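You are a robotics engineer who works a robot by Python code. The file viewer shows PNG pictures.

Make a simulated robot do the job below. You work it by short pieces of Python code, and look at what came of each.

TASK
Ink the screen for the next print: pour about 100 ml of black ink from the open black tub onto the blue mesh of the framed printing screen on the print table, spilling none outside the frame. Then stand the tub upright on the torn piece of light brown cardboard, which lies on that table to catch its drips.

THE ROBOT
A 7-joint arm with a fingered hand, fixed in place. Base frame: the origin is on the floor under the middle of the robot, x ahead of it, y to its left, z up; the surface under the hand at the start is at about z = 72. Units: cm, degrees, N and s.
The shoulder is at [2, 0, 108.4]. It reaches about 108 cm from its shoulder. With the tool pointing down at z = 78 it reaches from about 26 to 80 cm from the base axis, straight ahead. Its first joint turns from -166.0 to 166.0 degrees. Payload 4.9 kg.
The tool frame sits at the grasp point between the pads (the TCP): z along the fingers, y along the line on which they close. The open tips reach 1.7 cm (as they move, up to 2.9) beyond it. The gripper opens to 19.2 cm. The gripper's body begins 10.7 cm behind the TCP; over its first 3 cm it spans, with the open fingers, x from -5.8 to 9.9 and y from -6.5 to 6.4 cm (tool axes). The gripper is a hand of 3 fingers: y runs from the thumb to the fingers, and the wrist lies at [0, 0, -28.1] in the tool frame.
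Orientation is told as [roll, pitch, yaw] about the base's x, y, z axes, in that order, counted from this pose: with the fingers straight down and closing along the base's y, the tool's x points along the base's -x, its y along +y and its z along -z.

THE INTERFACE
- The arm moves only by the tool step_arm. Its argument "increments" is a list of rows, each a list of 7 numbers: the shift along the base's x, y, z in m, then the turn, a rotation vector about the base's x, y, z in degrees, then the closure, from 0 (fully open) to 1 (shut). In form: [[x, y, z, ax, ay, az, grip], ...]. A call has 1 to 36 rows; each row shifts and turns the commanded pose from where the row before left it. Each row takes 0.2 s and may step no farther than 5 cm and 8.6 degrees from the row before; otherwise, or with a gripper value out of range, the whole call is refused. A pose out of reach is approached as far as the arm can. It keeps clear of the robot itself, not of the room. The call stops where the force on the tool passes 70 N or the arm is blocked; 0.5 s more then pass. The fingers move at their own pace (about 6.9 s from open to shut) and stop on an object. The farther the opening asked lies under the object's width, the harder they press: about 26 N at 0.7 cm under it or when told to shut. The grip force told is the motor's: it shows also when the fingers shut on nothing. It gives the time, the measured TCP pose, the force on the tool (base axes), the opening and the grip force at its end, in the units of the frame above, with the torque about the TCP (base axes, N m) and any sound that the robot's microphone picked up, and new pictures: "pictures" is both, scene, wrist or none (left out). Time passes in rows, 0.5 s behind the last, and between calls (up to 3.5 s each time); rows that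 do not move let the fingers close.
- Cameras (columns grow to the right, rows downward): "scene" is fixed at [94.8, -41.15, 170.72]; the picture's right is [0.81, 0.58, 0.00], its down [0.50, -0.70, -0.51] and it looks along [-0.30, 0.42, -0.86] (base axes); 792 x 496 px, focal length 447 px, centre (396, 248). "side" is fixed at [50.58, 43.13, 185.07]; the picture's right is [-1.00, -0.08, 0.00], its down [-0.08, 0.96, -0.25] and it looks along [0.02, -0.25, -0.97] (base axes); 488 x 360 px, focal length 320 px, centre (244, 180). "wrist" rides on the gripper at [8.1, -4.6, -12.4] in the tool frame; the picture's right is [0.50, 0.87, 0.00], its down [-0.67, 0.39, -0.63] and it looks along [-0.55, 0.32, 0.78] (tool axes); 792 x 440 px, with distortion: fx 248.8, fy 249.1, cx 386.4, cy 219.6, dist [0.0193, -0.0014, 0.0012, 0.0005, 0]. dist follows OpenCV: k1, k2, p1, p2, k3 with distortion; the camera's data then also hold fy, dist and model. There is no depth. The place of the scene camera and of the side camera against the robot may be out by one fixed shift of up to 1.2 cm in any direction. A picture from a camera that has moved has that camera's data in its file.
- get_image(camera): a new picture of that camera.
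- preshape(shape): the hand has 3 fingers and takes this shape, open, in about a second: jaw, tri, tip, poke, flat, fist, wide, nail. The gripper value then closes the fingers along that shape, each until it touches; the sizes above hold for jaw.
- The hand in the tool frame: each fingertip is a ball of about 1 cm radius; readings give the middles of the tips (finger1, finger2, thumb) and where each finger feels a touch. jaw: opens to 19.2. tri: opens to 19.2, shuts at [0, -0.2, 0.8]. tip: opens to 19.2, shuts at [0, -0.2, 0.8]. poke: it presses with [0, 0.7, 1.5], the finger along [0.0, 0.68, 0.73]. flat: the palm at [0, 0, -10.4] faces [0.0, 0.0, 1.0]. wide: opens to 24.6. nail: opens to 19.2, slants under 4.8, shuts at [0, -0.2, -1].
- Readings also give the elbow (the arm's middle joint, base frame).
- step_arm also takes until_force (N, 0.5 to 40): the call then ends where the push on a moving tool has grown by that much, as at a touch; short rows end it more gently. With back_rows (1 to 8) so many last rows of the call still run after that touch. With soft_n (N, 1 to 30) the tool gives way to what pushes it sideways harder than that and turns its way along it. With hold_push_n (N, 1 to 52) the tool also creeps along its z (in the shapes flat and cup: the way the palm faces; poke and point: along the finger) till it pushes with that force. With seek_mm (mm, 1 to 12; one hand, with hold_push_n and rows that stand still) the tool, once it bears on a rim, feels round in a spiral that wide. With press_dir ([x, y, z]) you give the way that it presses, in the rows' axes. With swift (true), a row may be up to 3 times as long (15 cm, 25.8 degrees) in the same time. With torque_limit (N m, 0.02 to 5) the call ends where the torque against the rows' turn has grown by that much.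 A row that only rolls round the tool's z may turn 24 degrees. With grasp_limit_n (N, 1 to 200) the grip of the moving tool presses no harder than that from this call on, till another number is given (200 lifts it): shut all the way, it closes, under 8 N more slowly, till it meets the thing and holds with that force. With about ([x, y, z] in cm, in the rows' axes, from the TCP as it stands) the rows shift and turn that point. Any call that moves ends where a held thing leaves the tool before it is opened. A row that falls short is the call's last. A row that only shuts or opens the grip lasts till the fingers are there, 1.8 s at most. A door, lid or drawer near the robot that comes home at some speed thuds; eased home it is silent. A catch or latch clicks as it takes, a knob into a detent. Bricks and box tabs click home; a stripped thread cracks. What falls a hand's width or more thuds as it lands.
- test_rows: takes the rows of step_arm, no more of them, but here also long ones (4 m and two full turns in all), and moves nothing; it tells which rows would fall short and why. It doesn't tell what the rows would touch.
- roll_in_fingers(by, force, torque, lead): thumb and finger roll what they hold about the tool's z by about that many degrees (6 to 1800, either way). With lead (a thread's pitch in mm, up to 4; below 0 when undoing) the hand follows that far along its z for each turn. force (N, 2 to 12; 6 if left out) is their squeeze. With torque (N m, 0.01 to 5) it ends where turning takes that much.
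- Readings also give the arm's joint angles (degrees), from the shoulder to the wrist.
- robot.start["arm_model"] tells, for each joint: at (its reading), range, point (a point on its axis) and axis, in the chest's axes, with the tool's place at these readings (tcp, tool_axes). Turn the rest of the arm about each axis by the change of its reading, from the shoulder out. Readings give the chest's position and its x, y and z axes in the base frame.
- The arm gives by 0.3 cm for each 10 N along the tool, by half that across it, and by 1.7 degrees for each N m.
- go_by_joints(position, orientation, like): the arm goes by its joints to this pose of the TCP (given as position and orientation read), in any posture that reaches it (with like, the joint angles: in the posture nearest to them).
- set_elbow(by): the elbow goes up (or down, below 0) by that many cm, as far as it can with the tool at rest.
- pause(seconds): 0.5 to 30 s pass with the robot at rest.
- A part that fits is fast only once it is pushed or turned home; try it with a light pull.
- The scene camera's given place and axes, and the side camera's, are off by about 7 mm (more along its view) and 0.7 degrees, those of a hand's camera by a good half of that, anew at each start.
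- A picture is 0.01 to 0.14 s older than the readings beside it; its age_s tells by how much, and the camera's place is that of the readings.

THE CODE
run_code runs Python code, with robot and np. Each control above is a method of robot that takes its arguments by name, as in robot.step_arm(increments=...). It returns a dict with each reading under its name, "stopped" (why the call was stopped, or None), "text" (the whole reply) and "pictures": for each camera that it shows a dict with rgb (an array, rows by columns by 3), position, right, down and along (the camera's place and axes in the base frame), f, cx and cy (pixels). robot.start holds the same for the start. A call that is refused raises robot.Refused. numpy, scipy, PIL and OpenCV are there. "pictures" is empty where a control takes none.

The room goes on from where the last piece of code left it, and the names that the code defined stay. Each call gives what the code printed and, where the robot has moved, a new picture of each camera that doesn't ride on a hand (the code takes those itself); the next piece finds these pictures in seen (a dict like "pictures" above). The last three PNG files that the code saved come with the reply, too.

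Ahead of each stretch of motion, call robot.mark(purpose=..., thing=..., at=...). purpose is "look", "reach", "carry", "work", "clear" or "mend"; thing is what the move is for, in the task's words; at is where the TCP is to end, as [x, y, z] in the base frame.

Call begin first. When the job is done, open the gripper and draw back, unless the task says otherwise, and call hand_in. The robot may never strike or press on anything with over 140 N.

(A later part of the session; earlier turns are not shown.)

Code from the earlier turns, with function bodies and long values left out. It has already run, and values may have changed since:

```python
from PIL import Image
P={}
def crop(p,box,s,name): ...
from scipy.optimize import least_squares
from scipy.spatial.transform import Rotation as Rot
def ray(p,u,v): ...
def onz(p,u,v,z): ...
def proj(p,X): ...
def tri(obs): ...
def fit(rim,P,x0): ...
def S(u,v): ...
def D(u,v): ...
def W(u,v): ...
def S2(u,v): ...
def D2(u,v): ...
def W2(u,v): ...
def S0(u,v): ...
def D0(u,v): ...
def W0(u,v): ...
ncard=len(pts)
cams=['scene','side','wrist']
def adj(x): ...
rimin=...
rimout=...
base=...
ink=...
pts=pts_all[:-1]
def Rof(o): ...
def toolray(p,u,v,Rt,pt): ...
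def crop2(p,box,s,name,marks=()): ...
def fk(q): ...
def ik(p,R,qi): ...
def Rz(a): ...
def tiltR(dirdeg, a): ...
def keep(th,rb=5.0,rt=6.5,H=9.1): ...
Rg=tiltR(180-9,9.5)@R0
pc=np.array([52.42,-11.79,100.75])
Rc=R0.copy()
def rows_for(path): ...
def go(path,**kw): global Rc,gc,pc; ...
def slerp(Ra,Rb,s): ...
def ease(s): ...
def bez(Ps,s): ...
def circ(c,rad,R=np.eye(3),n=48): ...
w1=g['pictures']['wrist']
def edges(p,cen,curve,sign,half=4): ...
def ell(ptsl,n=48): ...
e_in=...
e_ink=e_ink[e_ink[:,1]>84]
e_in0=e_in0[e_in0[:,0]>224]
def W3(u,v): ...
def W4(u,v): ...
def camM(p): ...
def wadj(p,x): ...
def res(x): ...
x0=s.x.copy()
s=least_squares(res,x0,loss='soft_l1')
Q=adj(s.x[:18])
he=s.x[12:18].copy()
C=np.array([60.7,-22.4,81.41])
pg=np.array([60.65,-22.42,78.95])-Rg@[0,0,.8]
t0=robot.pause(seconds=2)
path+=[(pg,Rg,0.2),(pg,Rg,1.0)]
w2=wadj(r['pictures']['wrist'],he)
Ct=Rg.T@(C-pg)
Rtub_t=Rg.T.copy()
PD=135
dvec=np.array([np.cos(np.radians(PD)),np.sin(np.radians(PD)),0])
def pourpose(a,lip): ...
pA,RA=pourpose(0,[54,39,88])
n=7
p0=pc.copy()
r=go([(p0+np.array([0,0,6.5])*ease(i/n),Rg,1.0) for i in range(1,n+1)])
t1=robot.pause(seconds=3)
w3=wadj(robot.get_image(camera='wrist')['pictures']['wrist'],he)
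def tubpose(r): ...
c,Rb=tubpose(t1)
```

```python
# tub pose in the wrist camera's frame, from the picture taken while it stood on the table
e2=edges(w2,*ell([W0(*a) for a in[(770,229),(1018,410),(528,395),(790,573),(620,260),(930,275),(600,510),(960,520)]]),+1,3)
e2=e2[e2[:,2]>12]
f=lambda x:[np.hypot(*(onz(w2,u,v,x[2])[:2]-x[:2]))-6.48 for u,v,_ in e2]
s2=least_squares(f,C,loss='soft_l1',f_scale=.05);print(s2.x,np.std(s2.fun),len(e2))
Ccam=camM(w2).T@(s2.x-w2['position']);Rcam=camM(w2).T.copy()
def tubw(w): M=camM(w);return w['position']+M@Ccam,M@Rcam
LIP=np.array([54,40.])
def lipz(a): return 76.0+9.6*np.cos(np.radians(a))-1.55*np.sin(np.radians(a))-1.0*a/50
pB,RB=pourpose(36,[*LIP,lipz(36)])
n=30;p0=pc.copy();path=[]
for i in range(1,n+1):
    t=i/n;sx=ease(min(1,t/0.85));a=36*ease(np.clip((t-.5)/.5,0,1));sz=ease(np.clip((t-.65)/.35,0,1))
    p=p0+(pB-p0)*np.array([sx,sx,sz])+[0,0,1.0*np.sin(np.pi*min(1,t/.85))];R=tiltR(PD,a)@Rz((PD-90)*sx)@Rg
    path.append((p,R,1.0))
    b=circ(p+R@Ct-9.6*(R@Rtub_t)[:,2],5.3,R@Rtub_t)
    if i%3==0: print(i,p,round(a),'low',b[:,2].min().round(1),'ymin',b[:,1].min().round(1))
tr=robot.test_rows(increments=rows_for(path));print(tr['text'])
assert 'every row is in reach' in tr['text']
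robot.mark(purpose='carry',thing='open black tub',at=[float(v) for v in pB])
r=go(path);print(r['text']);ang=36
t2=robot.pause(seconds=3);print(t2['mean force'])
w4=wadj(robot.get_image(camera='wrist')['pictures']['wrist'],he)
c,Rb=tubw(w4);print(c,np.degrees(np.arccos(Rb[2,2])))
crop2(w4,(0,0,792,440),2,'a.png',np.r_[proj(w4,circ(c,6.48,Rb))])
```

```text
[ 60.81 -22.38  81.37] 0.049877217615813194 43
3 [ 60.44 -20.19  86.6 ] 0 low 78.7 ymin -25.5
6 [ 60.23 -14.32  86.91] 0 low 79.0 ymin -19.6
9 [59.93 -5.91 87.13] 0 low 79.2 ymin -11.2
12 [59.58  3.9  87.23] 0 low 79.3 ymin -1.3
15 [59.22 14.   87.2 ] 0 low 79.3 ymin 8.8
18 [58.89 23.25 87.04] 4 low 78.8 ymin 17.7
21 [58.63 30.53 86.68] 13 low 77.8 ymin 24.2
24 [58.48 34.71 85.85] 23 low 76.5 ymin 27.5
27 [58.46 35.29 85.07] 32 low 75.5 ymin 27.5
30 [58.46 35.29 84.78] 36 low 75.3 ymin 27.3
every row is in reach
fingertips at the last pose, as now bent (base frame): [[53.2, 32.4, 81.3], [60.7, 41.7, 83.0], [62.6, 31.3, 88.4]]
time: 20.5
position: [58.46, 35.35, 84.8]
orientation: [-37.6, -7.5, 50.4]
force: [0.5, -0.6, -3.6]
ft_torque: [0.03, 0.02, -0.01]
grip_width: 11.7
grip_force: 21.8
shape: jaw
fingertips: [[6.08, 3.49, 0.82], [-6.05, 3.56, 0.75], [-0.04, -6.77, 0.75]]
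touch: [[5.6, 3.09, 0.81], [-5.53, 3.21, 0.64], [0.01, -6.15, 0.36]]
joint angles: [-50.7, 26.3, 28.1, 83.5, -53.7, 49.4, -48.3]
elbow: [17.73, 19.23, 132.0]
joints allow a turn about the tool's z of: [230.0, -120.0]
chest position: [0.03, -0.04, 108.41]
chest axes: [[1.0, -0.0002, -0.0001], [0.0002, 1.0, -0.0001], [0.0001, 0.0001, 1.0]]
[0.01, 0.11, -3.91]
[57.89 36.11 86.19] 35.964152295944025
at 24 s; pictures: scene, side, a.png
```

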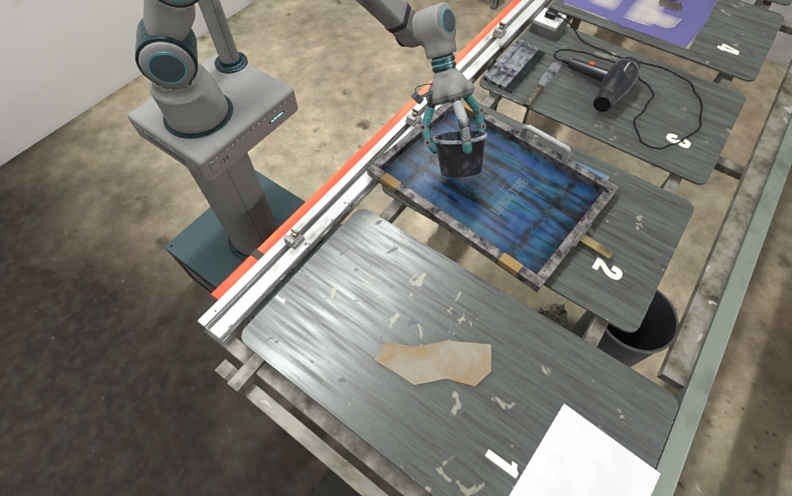

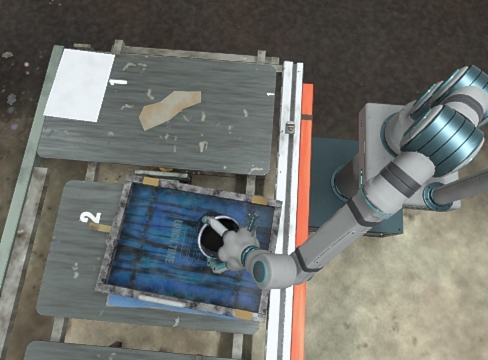

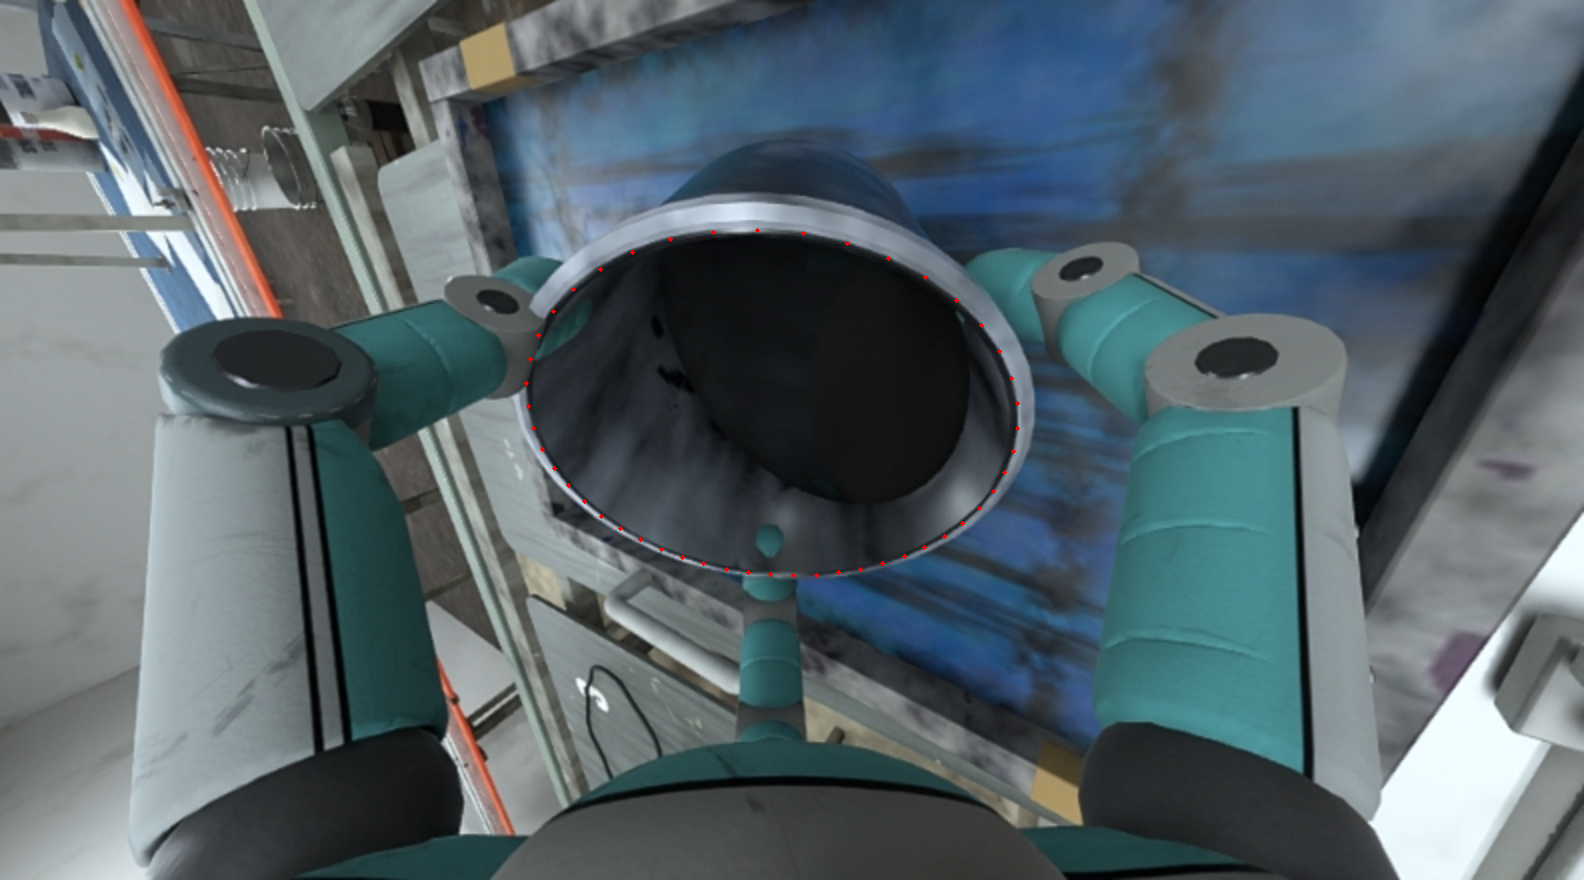

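```python
RT,RBi,HH=6.48,4.93,9.3
def oncone(w,u,v):
    c,Rb=tubw(w);o,d=ray(w,u,v);o2=Rb.T@(o-c);d2=Rb.T@d;k=(RT-RBi)/HH
    A=d2[0]**2+d2[1]**2-(k*d2[2])**2;B=2*(o2[0]*d2[0]+o2[1]*d2[1]-(RT+k*o2[2])*k*d2[2]);Cq=o2[0]**2+o2[1]**2-(RT+k*o2[2])**2
    t=(-B+np.sqrt(B*B-4*A*Cq))/(2*A);return o+t*d,o2+t*d2
def vol(w,zl):
    c,Rb=tubw(w);th=max(1e-4,np.arccos(min(1,Rb[2,2])));z=-(np.arange(600)+.5)/600*HH;r=RT+(RT-RBi)*z/HH
    x=(c[2]+z*np.cos(th)-zl)/np.sin(th);cc=np.clip(x/r,-1,1);return np.sum(r*r*(np.arccos(cc)-cc*np.sqrt(1-cc*cc)))*HH/600
from scipy.optimize import brentq
def inkline(w,V,n=90):
    c,Rb=tubw(w);zl=brentq(lambda z:vol(w,z)-V,c[2]-15,c[2]+5);k=(RT-RBi)/HH;out=[]
    for a in np.linspace(0,2*np.pi,n,endpoint=False):
        e=Rb@[np.cos(a),np.sin(a),0];z=(zl-c[2]-RT*e[2])/(k*e[2]+Rb[2,2])
        if -HH<z<0: out.append(c+(RT+k*z)*e+z*Rb[:,2])
    return proj(w,np.array(out))
for uv in[(668,300),(705,410),(760,465),(815,495),(870,503),(920,485),(955,440),(969,380),(965,335)]:
    X,Y=oncone(w4,*W0(*uv));print(uv,X,Y,round(vol(w4,X[2])))
print([(a,round(keep(a,RBi,RT,HH))) for a in range(42,58)])
def bright(w,g=.55):
    p=dict(w);p['rgb']=(255*(np.asarray(w['rgb'])/255.)**g).astype(np.uint8);return p
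crop2(bright(w4),(255,85,535,300),4,'a.png',inkline(w4,300))
```

```text
(668, 300) [66.   32.12 81.3 ] [ 2.88 -4.06 -8.99] 301
(705, 410) [64.8  36.79 81.48] [ 5.35 -0.81 -6.41] 323
(760, 465) [62.37 39.15 81.21] [ 5.31  2.09 -4.64] 290
(815, 495) [59.81 40.13 81.08] [ 4.2   4.2  -3.27] 275
(870, 503) [57.42 40.03 80.98] [ 2.44  5.57 -2.4 ] 264
(920, 485) [55.51 38.96 80.86] [ 0.33  6.11 -2.14] 251
(955, 440) [54.36 37.15 80.76] [-1.77  5.8  -2.49] 240
(969, 380) [53.93 35.08 80.86] [-3.53  4.81 -3.09] 251
(965, 335) [54.01 33.67 81.07] [-4.47  3.83 -3.54] 274
[(42, 335), (43, 319), (44, 303), (45, 288), (46, 273), (47, 259), (48, 245), (49, 232), (50, 219), (51, 206), (52, 194), (53, 182), (54, 171), (55, 160), (56, 150), (57, 140)]
at 24 s; pictures: a.png
```

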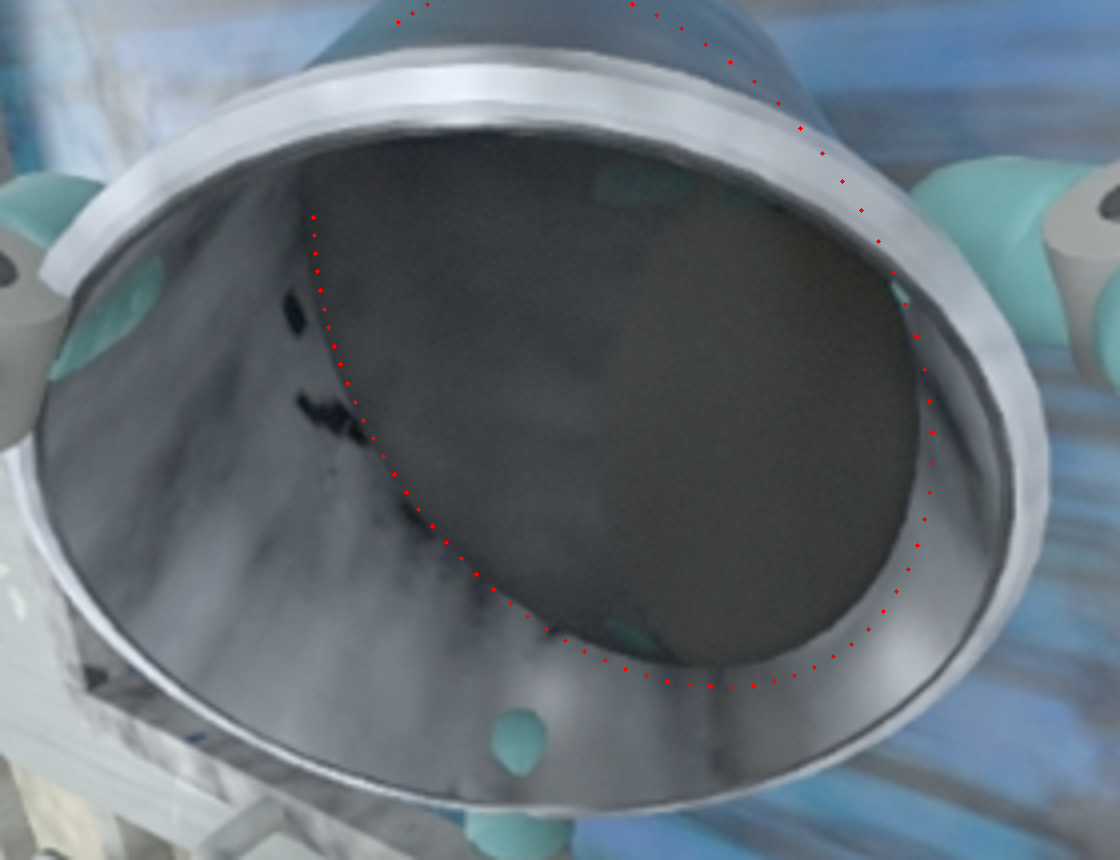

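```python
def tipto(a,n,**kw):
    global ang
    path=[(*pourpose(b,[*LIP,lipz(b)]),1.0) for b in [ang+(a-ang)*ease(i/n) for i in range(1,n+1)]]
    r=go(path,**kw);ang=a;return r
def wpic(): return wadj(robot.get_image(camera='wrist')['pictures']['wrist'],he)
robot.mark(purpose='work',thing='pour black ink onto the blue mesh',at=[float(v) for v in pourpose(52,[*LIP,lipz(52)])[0]])
r=tipto(50,10);print(r['text'])
ws=[wpic()]
for i in range(2):
    t=robot.pause(seconds=1.5);print(t['time'],t['mean force']);ws.append(wpic())
def sheet(ws,box,s,name):
    ims=[Image.fromarray(bright(w,.7)['rgb']).crop(box) for w in ws]
    Image.fromarray(np.hstack([np.array(i.resize((i.width*s,i.height*s),Image.BICUBIC)) for i in ims])).save(name)
sheet(ws,(300,90,580,340),2,'a.png')
crop2(bright(ws[-1]),(255,85,575,330),4,'b.png')
```

```text
time: 25.8
position: [57.8, 35.97, 84.26]
orientation: [-51.6, -6.1, 52.1]
force: [0.0, -0.5, -3.9]
ft_torque: [0.07, 0.04, -0.03]
grip_width: 11.64
grip_force: 22.6
shape: jaw
fingertips: [[5.99, 3.65, 0.7], [-5.99, 3.55, 0.72], [0.0, -6.6, 0.77]]
touch: [[5.66, 3.1, 0.83], [-5.53, 3.13, 0.61], [0.01, -5.97, 0.34]]
joint angles: [-54.8, 31.1, 30.8, 80.9, -66.1, 59.5, -36.8]
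elbow: [17.54, 22.05, 128.91]
joints allow a turn about the tool's z of: [220.0, -130.0]
chest position: [0.03, -0.04, 108.41]
chest axes: [[1.0, -0.0002, -0.0001], [0.0002, 1.0, -0.0001], [0.0001, 0.0001, 1.0]]
27.3 [0.33, -0.16, -3.77]
28.8 [-0.14, 0.03, -3.88]
at 29 s; pictures: scene, side, a.png, b.png
```

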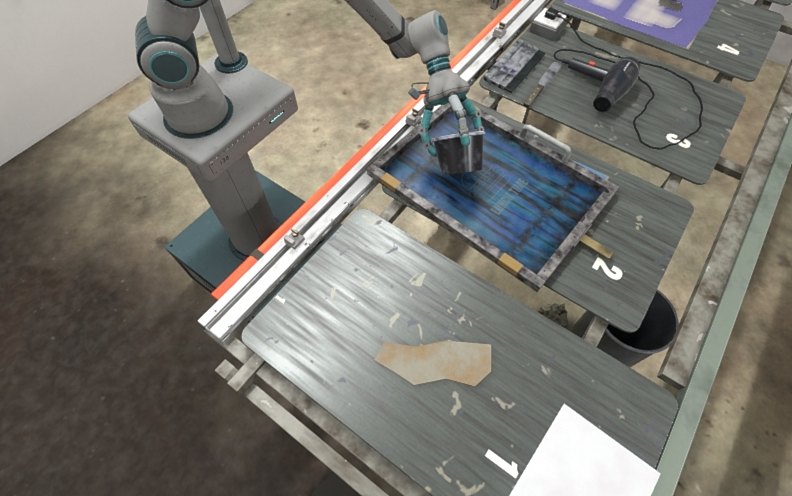

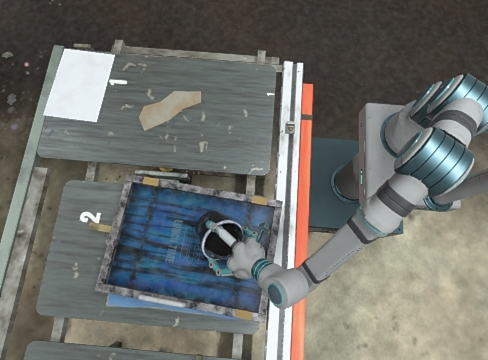

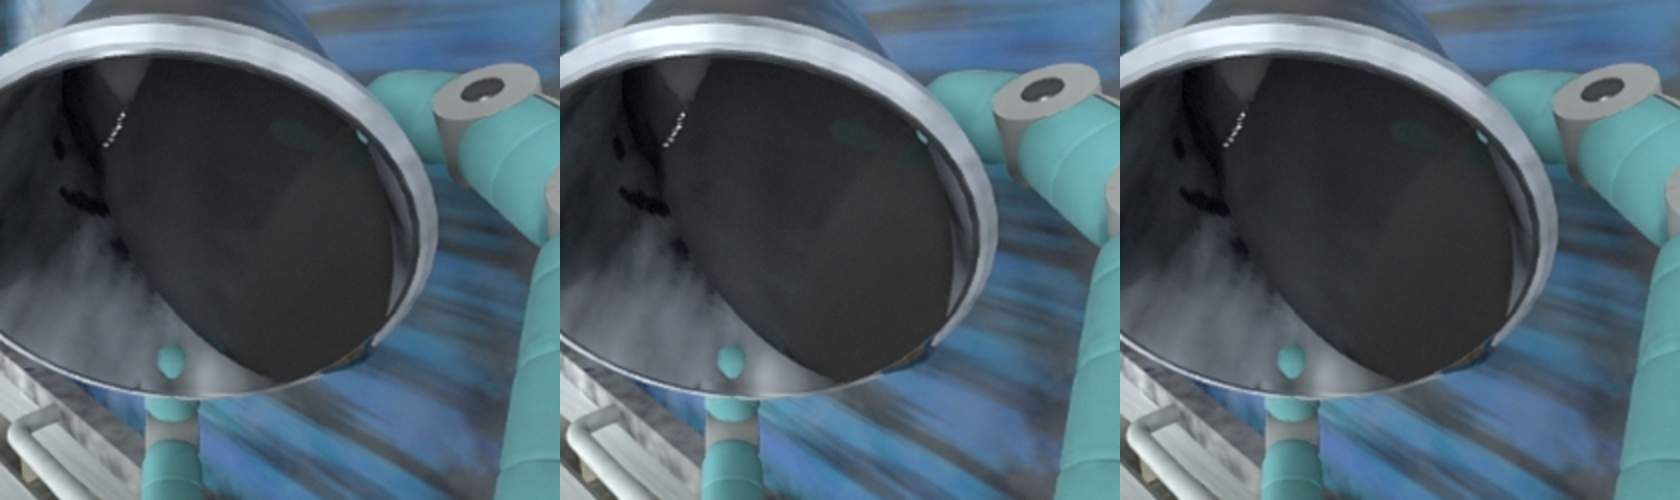

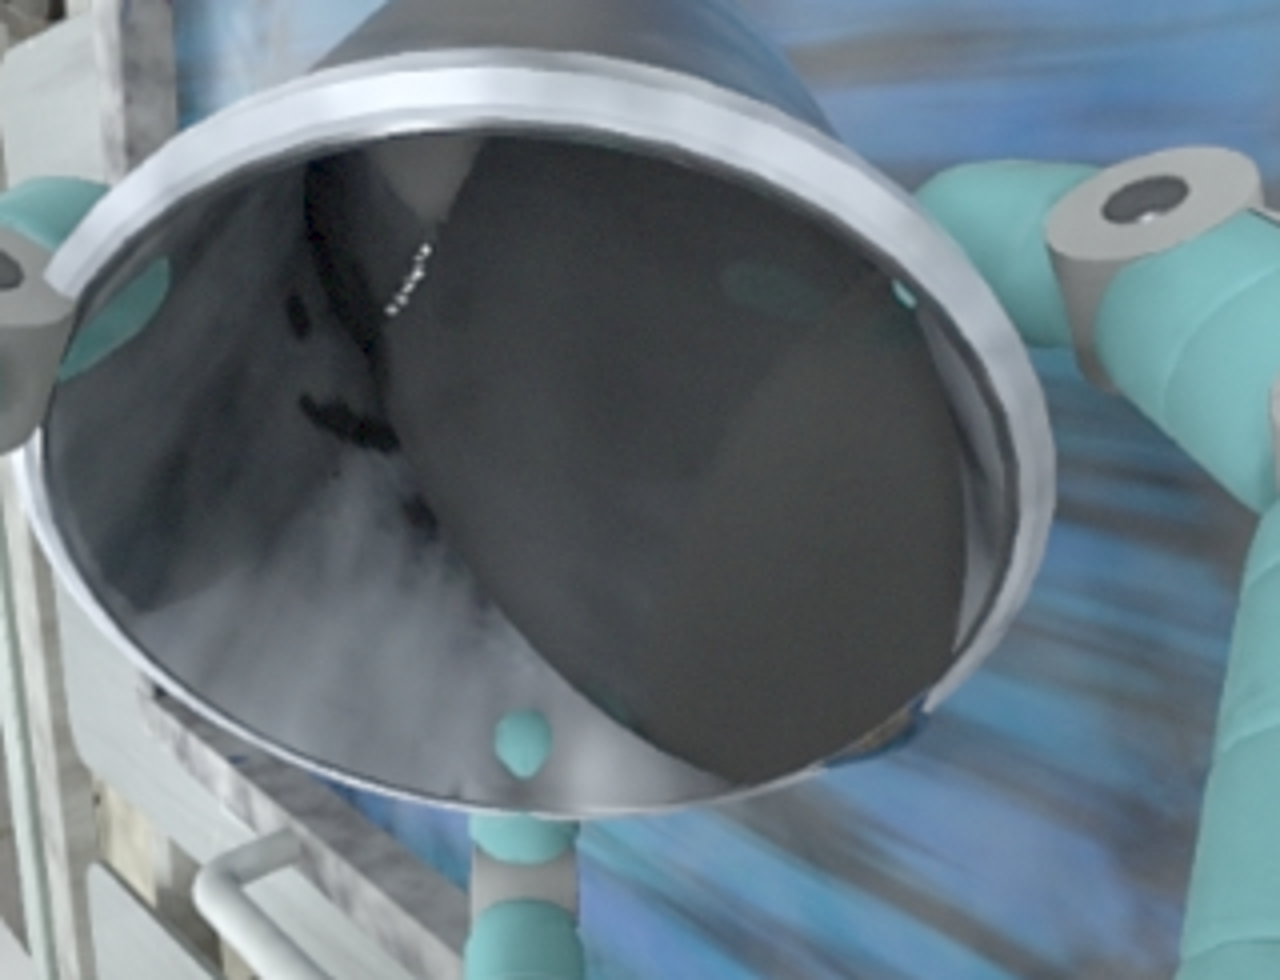

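```python
Ccam0=Ccam.copy()
def refit(w):
    global Ccam
    M=camM(w);Rb=M@Rcam;c=w['position']+M@Ccam;cv=proj(w,circ(c,RT,Rb,72))
    e=edges(w,cv.mean(0),cv,+1,3.5);e=e[e[:,2]>14]
    def f(x):
        c=w['position']+M@x;out=[]
        for u,v,_ in e:
            o,d=ray(w,u,v);X=o+d*((c-o)@Rb[:,2])/(d@Rb[:,2]);out.append(np.linalg.norm(X-c)-RT)
        return out
    s=least_squares(f,Ccam,loss='soft_l1',f_scale=.05);Ccam=s.x;return Rcam.T@(s.x-Ccam0),np.std(s.fun),len(e)
w=wpic();print(refit(w))
def W5(u,v): return (255+u/4-.5,85+v/4-.5)
Xs=[]
for uv in[(385,380),(402,450),(450,545),(520,635),(590,700),(670,753),(730,780),(955,650),(966,540),(958,430),(930,340)]:
    X,Y=oncone(w,*W5(*uv));print(uv,X,Y,round(vol(w,X[2])));Xs.append(X)
c,Rb=tubw(w)
for uv in[(392,310),(427,248),(478,150)]:
    o,d=ray(w,*W5(*uv));X=o+d*((c-HH*Rb[:,2]-o)@Rb[:,2])/(d@Rb[:,2]);print(X,round(vol(w,X[2])))
print('lip',circ(c,RT,Rb,360)[:,2].min())
crop2(bright(w),(255,85,575,330),4,'a.png',np.r_[inkline(w,280),proj(w,[[54,40,72.2]]),proj(w,circ(c-HH*Rb[:,2],RBi,Rb))])
crop2(bright(seen['side']),(180,195,290,295),8,'b.png',proj(Q['side'],[[54,40,72.2]]))
crop2(bright(seen['scene']),(400,90,520,200),8,'c.png',proj(Q['scene'],[[54,40,72.2]]))
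```

```text
(array([-0.03,  0.05,  0.02]), np.float64(0.03368999750427385), 64)
(385, 380) [65.99 34.74 80.92] [ 4.74 -1.69 -8.68] 300
(402, 450) [65.16 36.22 81.14] [ 5.21 -0.8  -7.28] 326
(450, 545) [63.66 38.15 81.07] [ 5.51  0.81 -5.47] 318
(520, 635) [61.69 39.77 80.87] [ 5.27  2.59 -3.65] 293
(590, 700) [59.85 40.72 80.72] [ 4.64  3.97 -2.23] 275
(670, 753) [57.92 41.23 80.61] [ 3.64  5.16 -0.97] 263
(730, 780) [56.6  41.31 80.58] [ 2.77  5.82 -0.23] 259
(955, 650) [52.99 38.   80.39] [-2.13  6.09 -0.17] 238
(966, 540) [53.   36.37 80.35] [-3.28  5.38 -1.09] 232
(958, 430) [53.19 34.81 80.51] [-4.25  4.46 -1.93] 251
(930, 340) [53.68 33.6  80.54] [-4.76  3.66 -2.83] 254
[65.62 33.2  80.93] 300
[64.34 31.94 80.9 ] 297
[62.65 30.21 80.92] 300
lip 80.21226842105006
at 29 s; pictures: a.png, b.png, c.png
```

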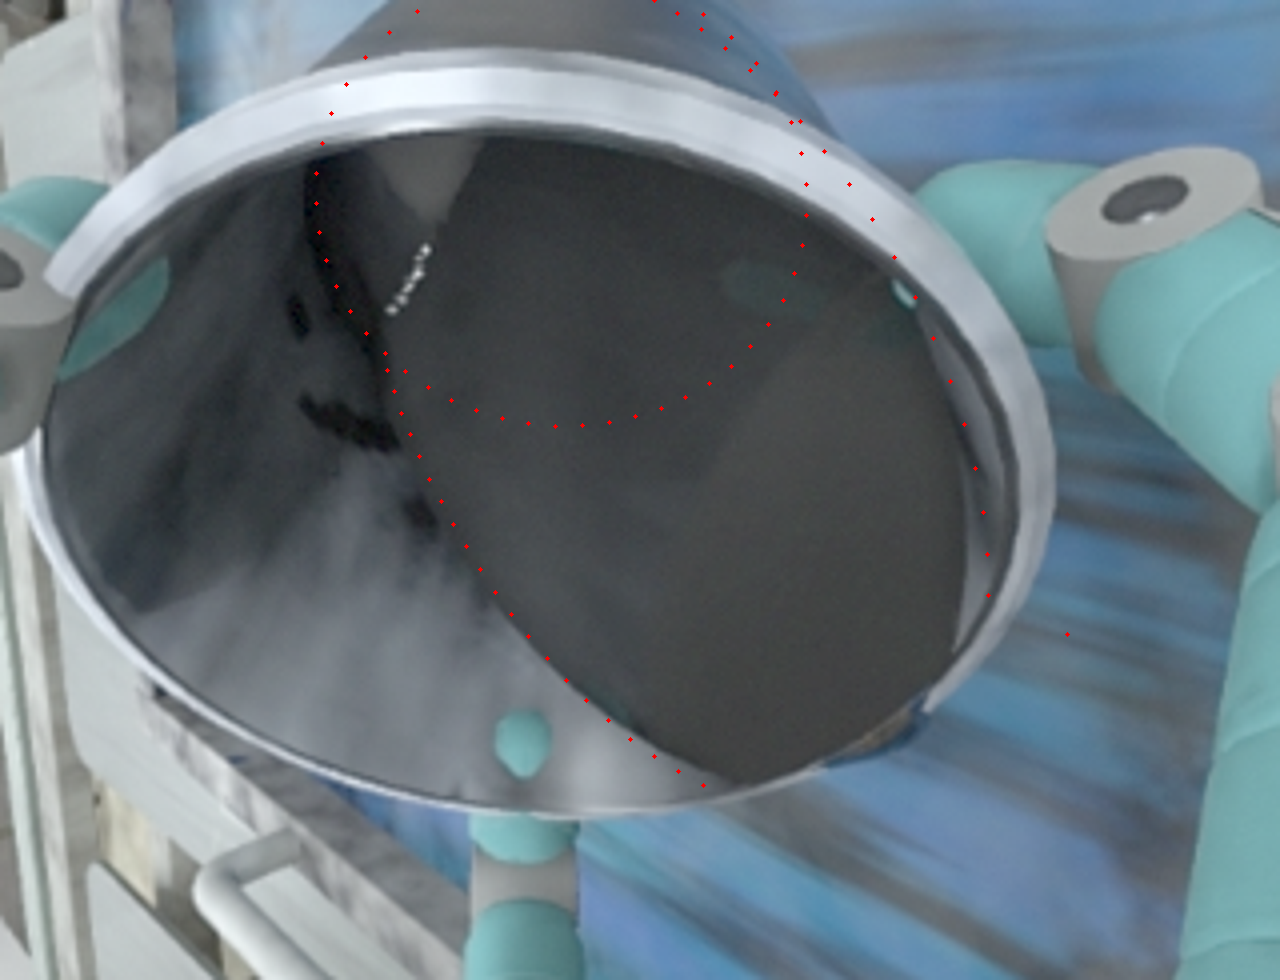

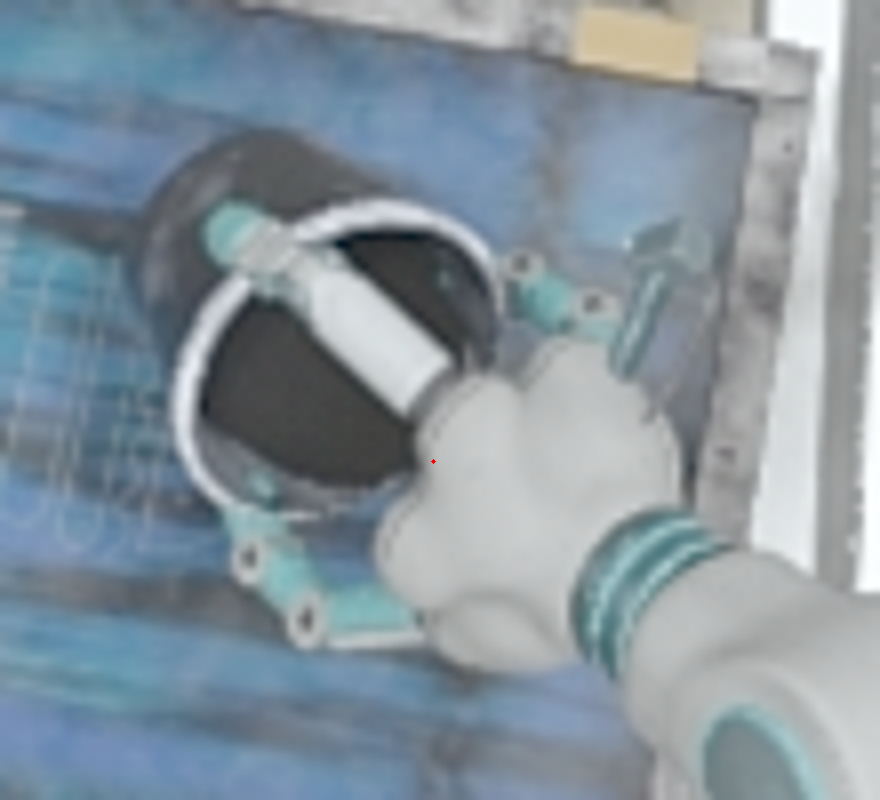

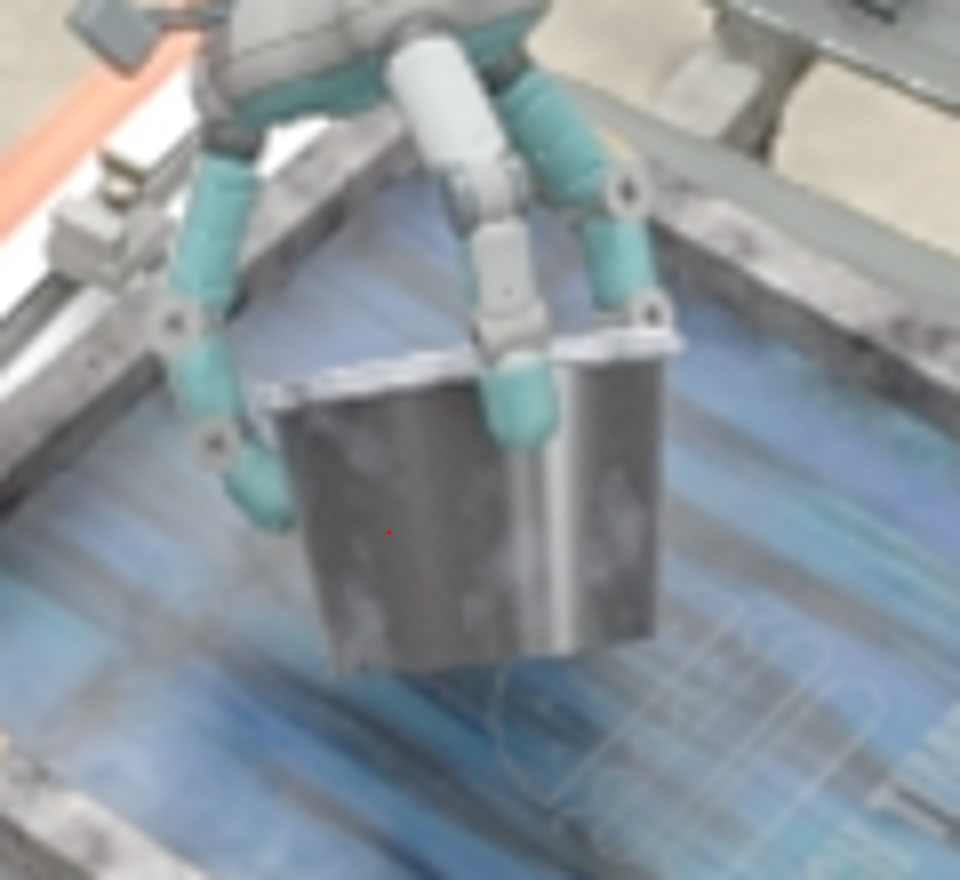

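```python
r=tipto(56,7);print(r['time'],r['force'])
ws=[wpic()]
for i in range(2):
    t=robot.pause(seconds=1.5);print(t['time'],t['mean force']);ws.append(wpic())
    if t['mean force'][2]>-2.85:
        tipto(45,5);print('tipped back');break
sheet(ws,(320,90,600,340),2,'a.png')
crop2(bright(ws[-1]),(255,85,575,330),4,'b.png')
```

```text
30.6 [0.2, 0.9, -2.8]
32.6 [-0.24, -0.09, -3.44]
34.1 [-0.2, 0.1, -3.37]
at 35 s; pictures: scene, side, a.png, b.png
```

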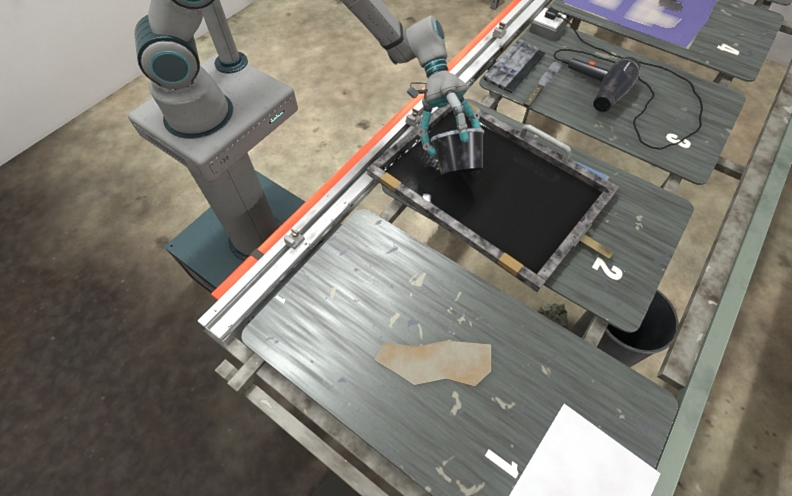

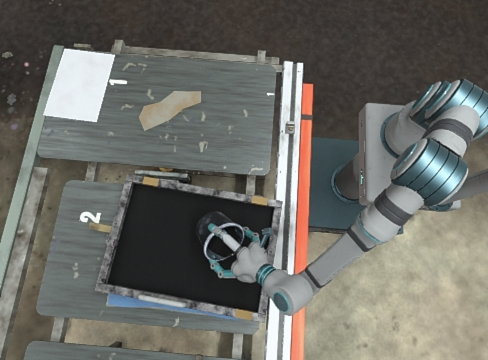

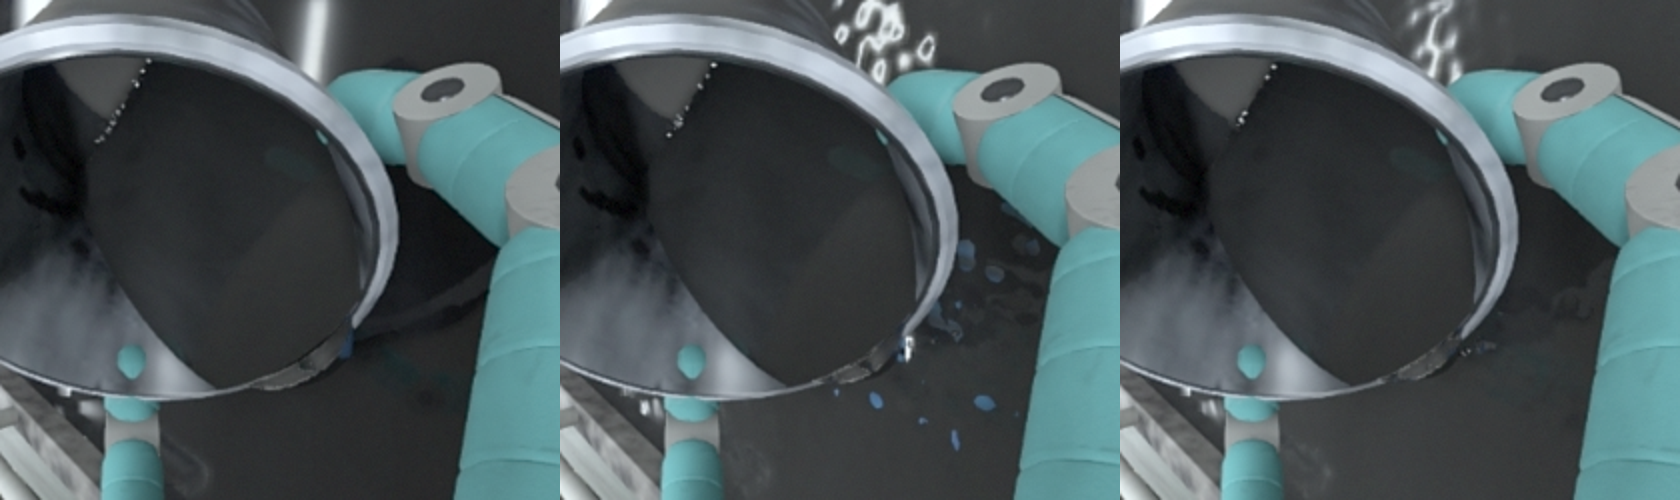

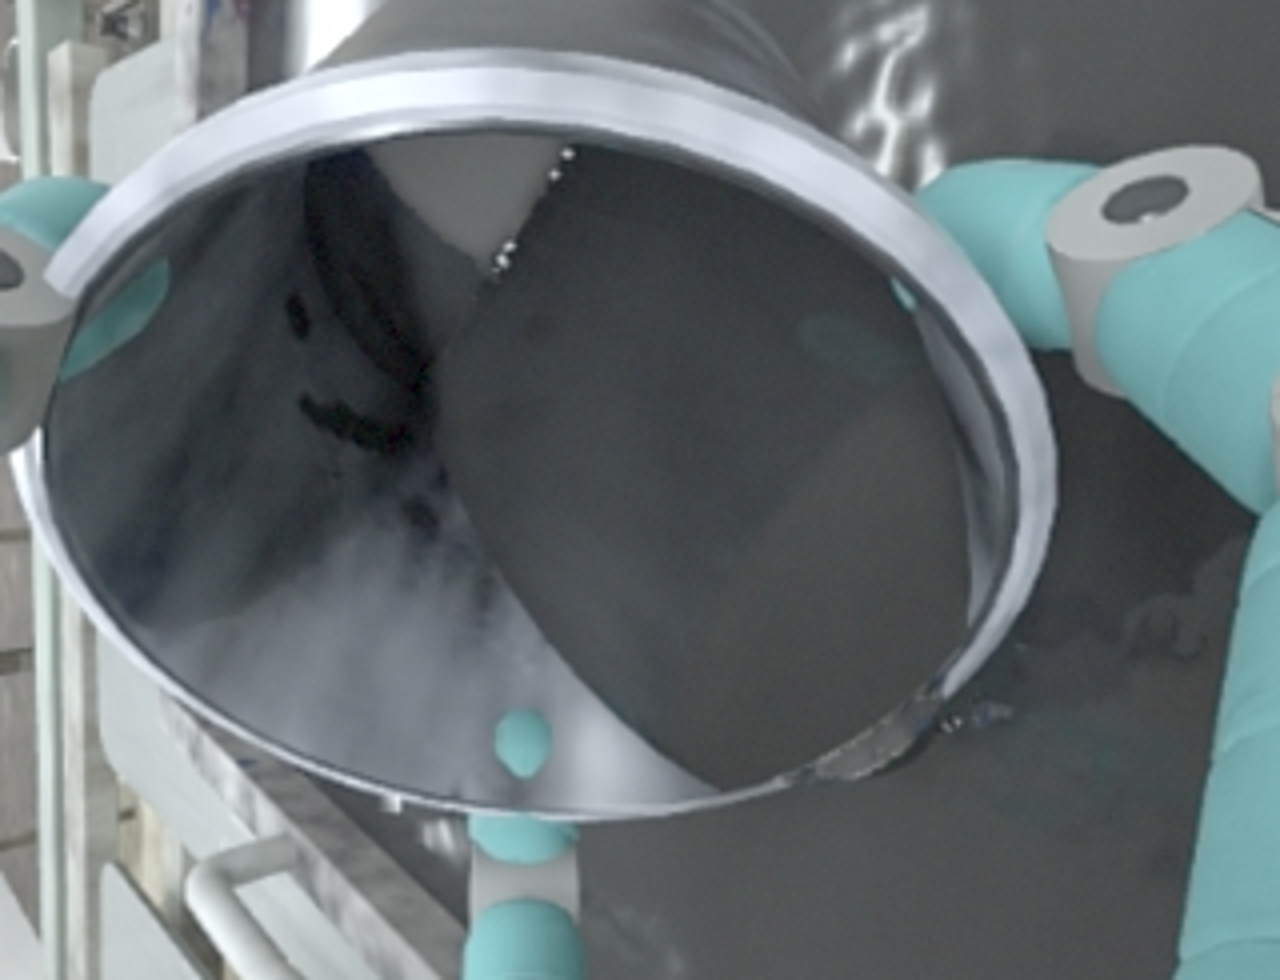

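```python
def planevol(w,wall,floor):
    c,Rb=tubw(w);Y=[oncone(w,*W5(*uv))[1] for uv in wall]
    for uv in floor:
        o,d=ray(w,*W5(*uv));X=o+d*((c-HH*Rb[:,2]-o)@Rb[:,2])/(d@Rb[:,2]);Y.append(Rb.T@(X-c))
    Y=np.array(Y);m=Y.mean(0);n=np.linalg.svd(Y-m)[2][2];n*=np.sign(n[2])
    th=np.arccos(n[2]);z=-(np.arange(600)+.5)/600*HH;r=RT+(RT-RBi)*z/HH
    cc=np.clip((z*n[2]-n@m)/np.sin(th)/r,-1,1)
    return round(np.sum(r*r*(np.arccos(cc)-cc*np.sqrt(1-cc*cc)))*HH/600),np.degrees(th).round(1),Rb@n,np.std((Y-m)@n).round(2)
print(planevol(w,[(402,450),(450,545),(520,635),(590,700),(670,753),(730,780),(955,650),(966,540),(958,430),(930,340)],[(392,310),(427,248),(478,150)]))
print(refit(ws[-1]))
print(planevol(ws[-1],[(445,470),(495,565),(555,655),(620,720),(715,787),(970,620),(968,520),(953,420),(922,330)],[(445,350),(500,263),(567,155)]))
w56=wpic()
crop2(bright(w56),(255,85,575,330),4,'a.png')
```

```text
(276, np.float64(48.1), array([-0.05,  0.  ,  1.  ]), np.float64(0.08))
(array([-0.02,  0.05,  0.02]), np.float64(0.03010765906922774), 63)
(219, np.float64(54.5), array([-0.04,  0.  ,  1.  ]), np.float64(0.08))
at 38 s; pictures: a.png
```

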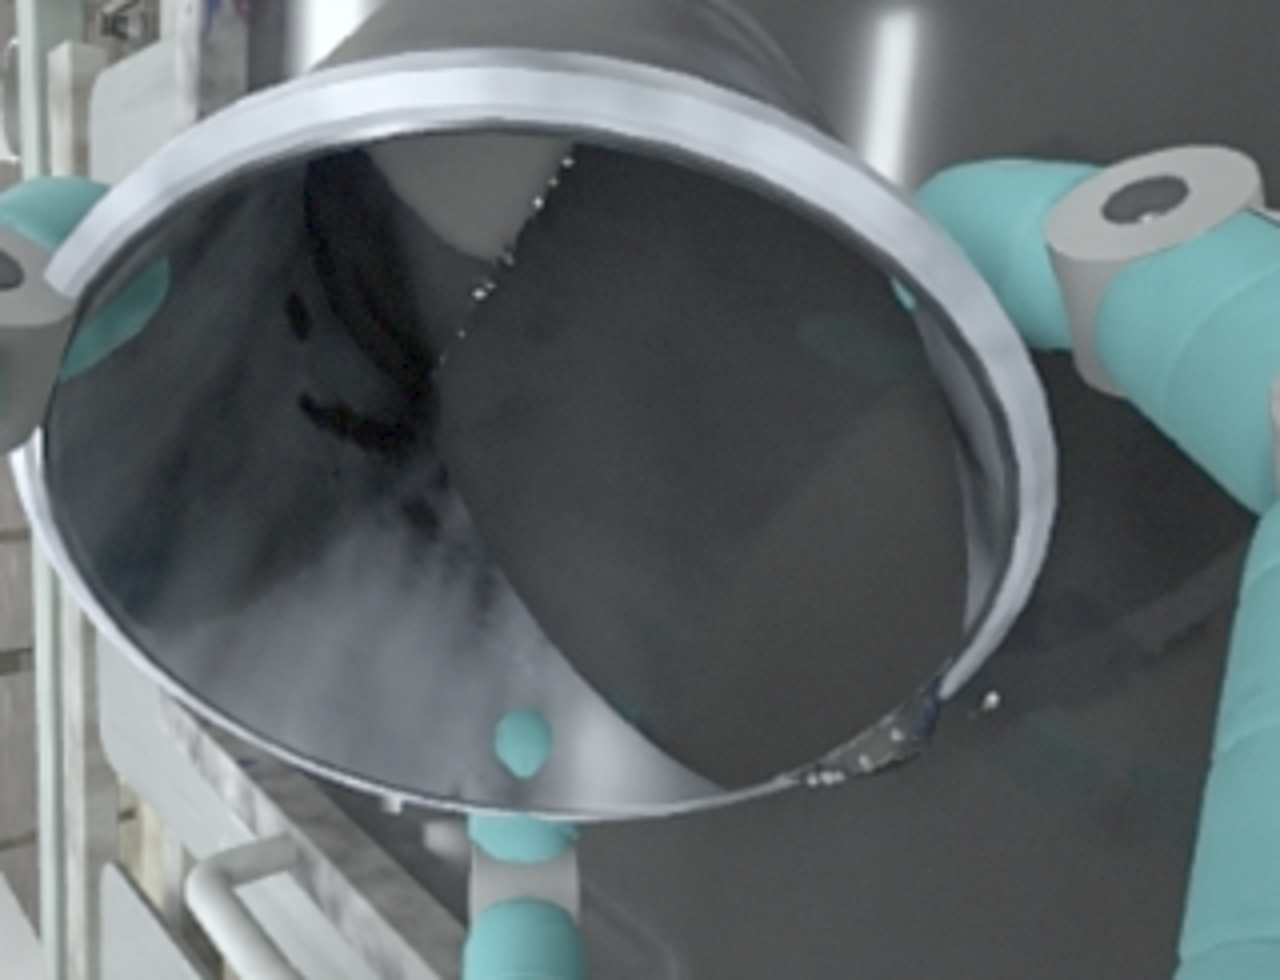

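```python
r=tipto(60,6);print(r['time'],r['force'])
t=robot.pause(seconds=2);print(t['time'],t['mean force'])
t=robot.pause(seconds=3);print(t['time'],t['mean force'])
w60=wpic();print(refit(w60))
crop2(bright(w60),(255,85,575,330),4,'a.png')
```

```text
43.7 [-0.6, -0.2, -3.3]
45.9 [0.11, -0.11, -2.81]
48.9 [0.01, -0.15, -2.68]
(array([-0.02,  0.05,  0.02]), np.float64(0.033876522266691744), 63)
at 49 s; pictures: scene, side, a.png
```

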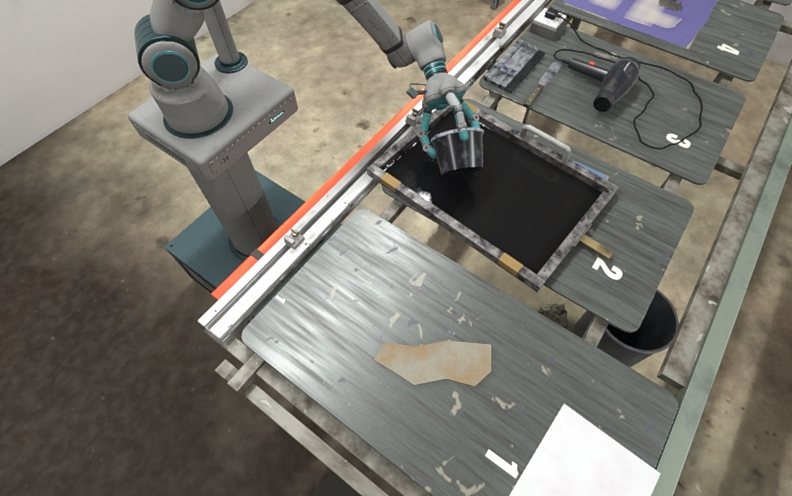

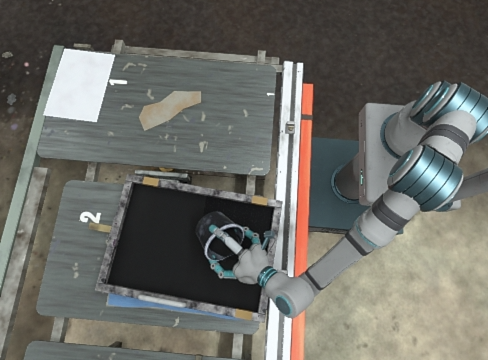

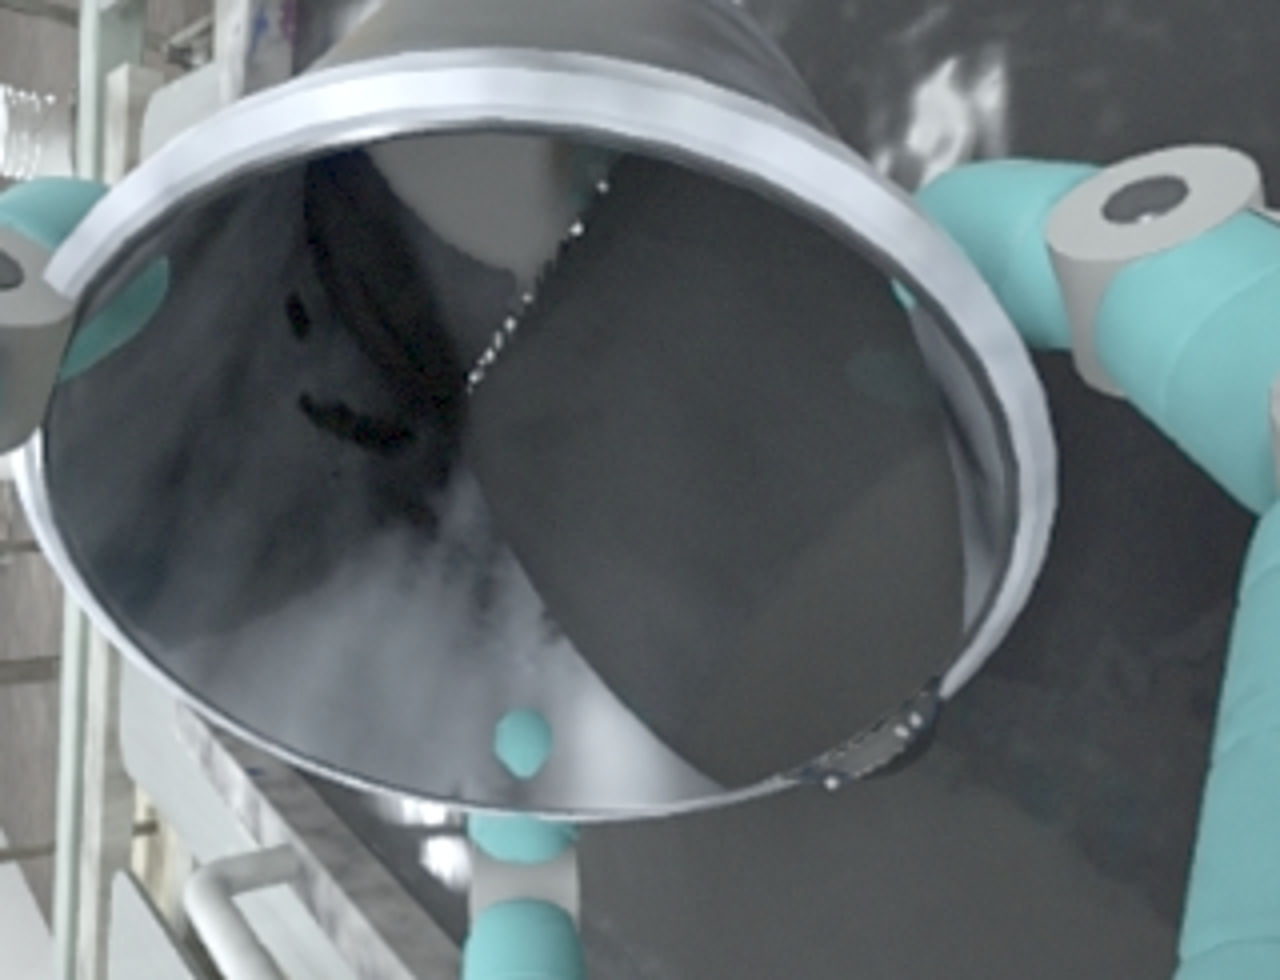

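```python
v=planevol(w60,[(472,470),(512,552),(565,640),(630,712),(725,786),(963,620),(962,520),(945,420),(915,325)],[(475,378),(527,298),(603,186)]);print(v)
if 276-v[0]>=90:
    pU,RU=pourpose(0,[*LIP,88.0]);pU[:2]=pc[:2]+np.array([0.6,-0.6])
    robot.mark(purpose='work',thing='pour black ink onto the blue mesh',at=[float(x) for x in pU])
    n=14;p0=pc.copy();R_0=Rc.copy();path=[]
    for i in range(1,n+1):
        sx=ease(i/n);path.append((p0+(pU-p0)*sx,slerp(R_0,RU,sx),1.0))
    print(min(circ(p+R@Ct-9.6*(R@Rtub_t)[:,2],5.3,R@Rtub_t)[:,2].min() for p,R,_ in path))
    r=go(path);ang=0;print(r['text'])
    t=robot.pause(seconds=3);print(t['time'],t['mean force'])
    wu=wpic();print(refit(wu))
    crop2(bright(wu),(255,65,575,310),4,'a.png')
    crop2(bright(w3),(255,65,575,310),4,'b.png')
```

```text
(175, np.float64(58.1), array([-0.04,  0.  ,  1.  ]), np.float64(0.1))
74.6583040963152
time: 53.0
position: [57.94, 35.86, 86.48]
orientation: [-1.4, -9.3, 45.1]
force: [0.7, 0.1, -2.2]
ft_torque: [0.02, 0.05, 0.03]
grip_width: 11.65
grip_force: 21.8
shape: jaw
fingertips: [[6.13, 3.51, 0.79], [-5.99, 3.55, 0.72], [0.0, -6.76, 0.8]]
touch: [[5.68, 3.13, 0.81], [-5.47, 3.2, 0.6], [0.09, -6.09, 0.44]]
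joint angles: [-38.7, 27.8, 17.8, 78.0, -0.5, 47.0, -96.0]
elbow: [20.8, 15.29, 134.37]
joints allow a turn about the tool's z of: [260.0, -70.0]
chest position: [0.03, -0.04, 108.41]
chest axes: [[1.0, -0.0002, -0.0001], [0.0002, 1.0, -0.0001], [0.0001, 0.0001, 1.0]]
56.1 [0.04, 0.29, -2.75]
(array([-0.04,  0.04,  0.02]), np.float64(0.045366849695835064), 70)
at 56 s; pictures: scene, side, a.png, b.png
```

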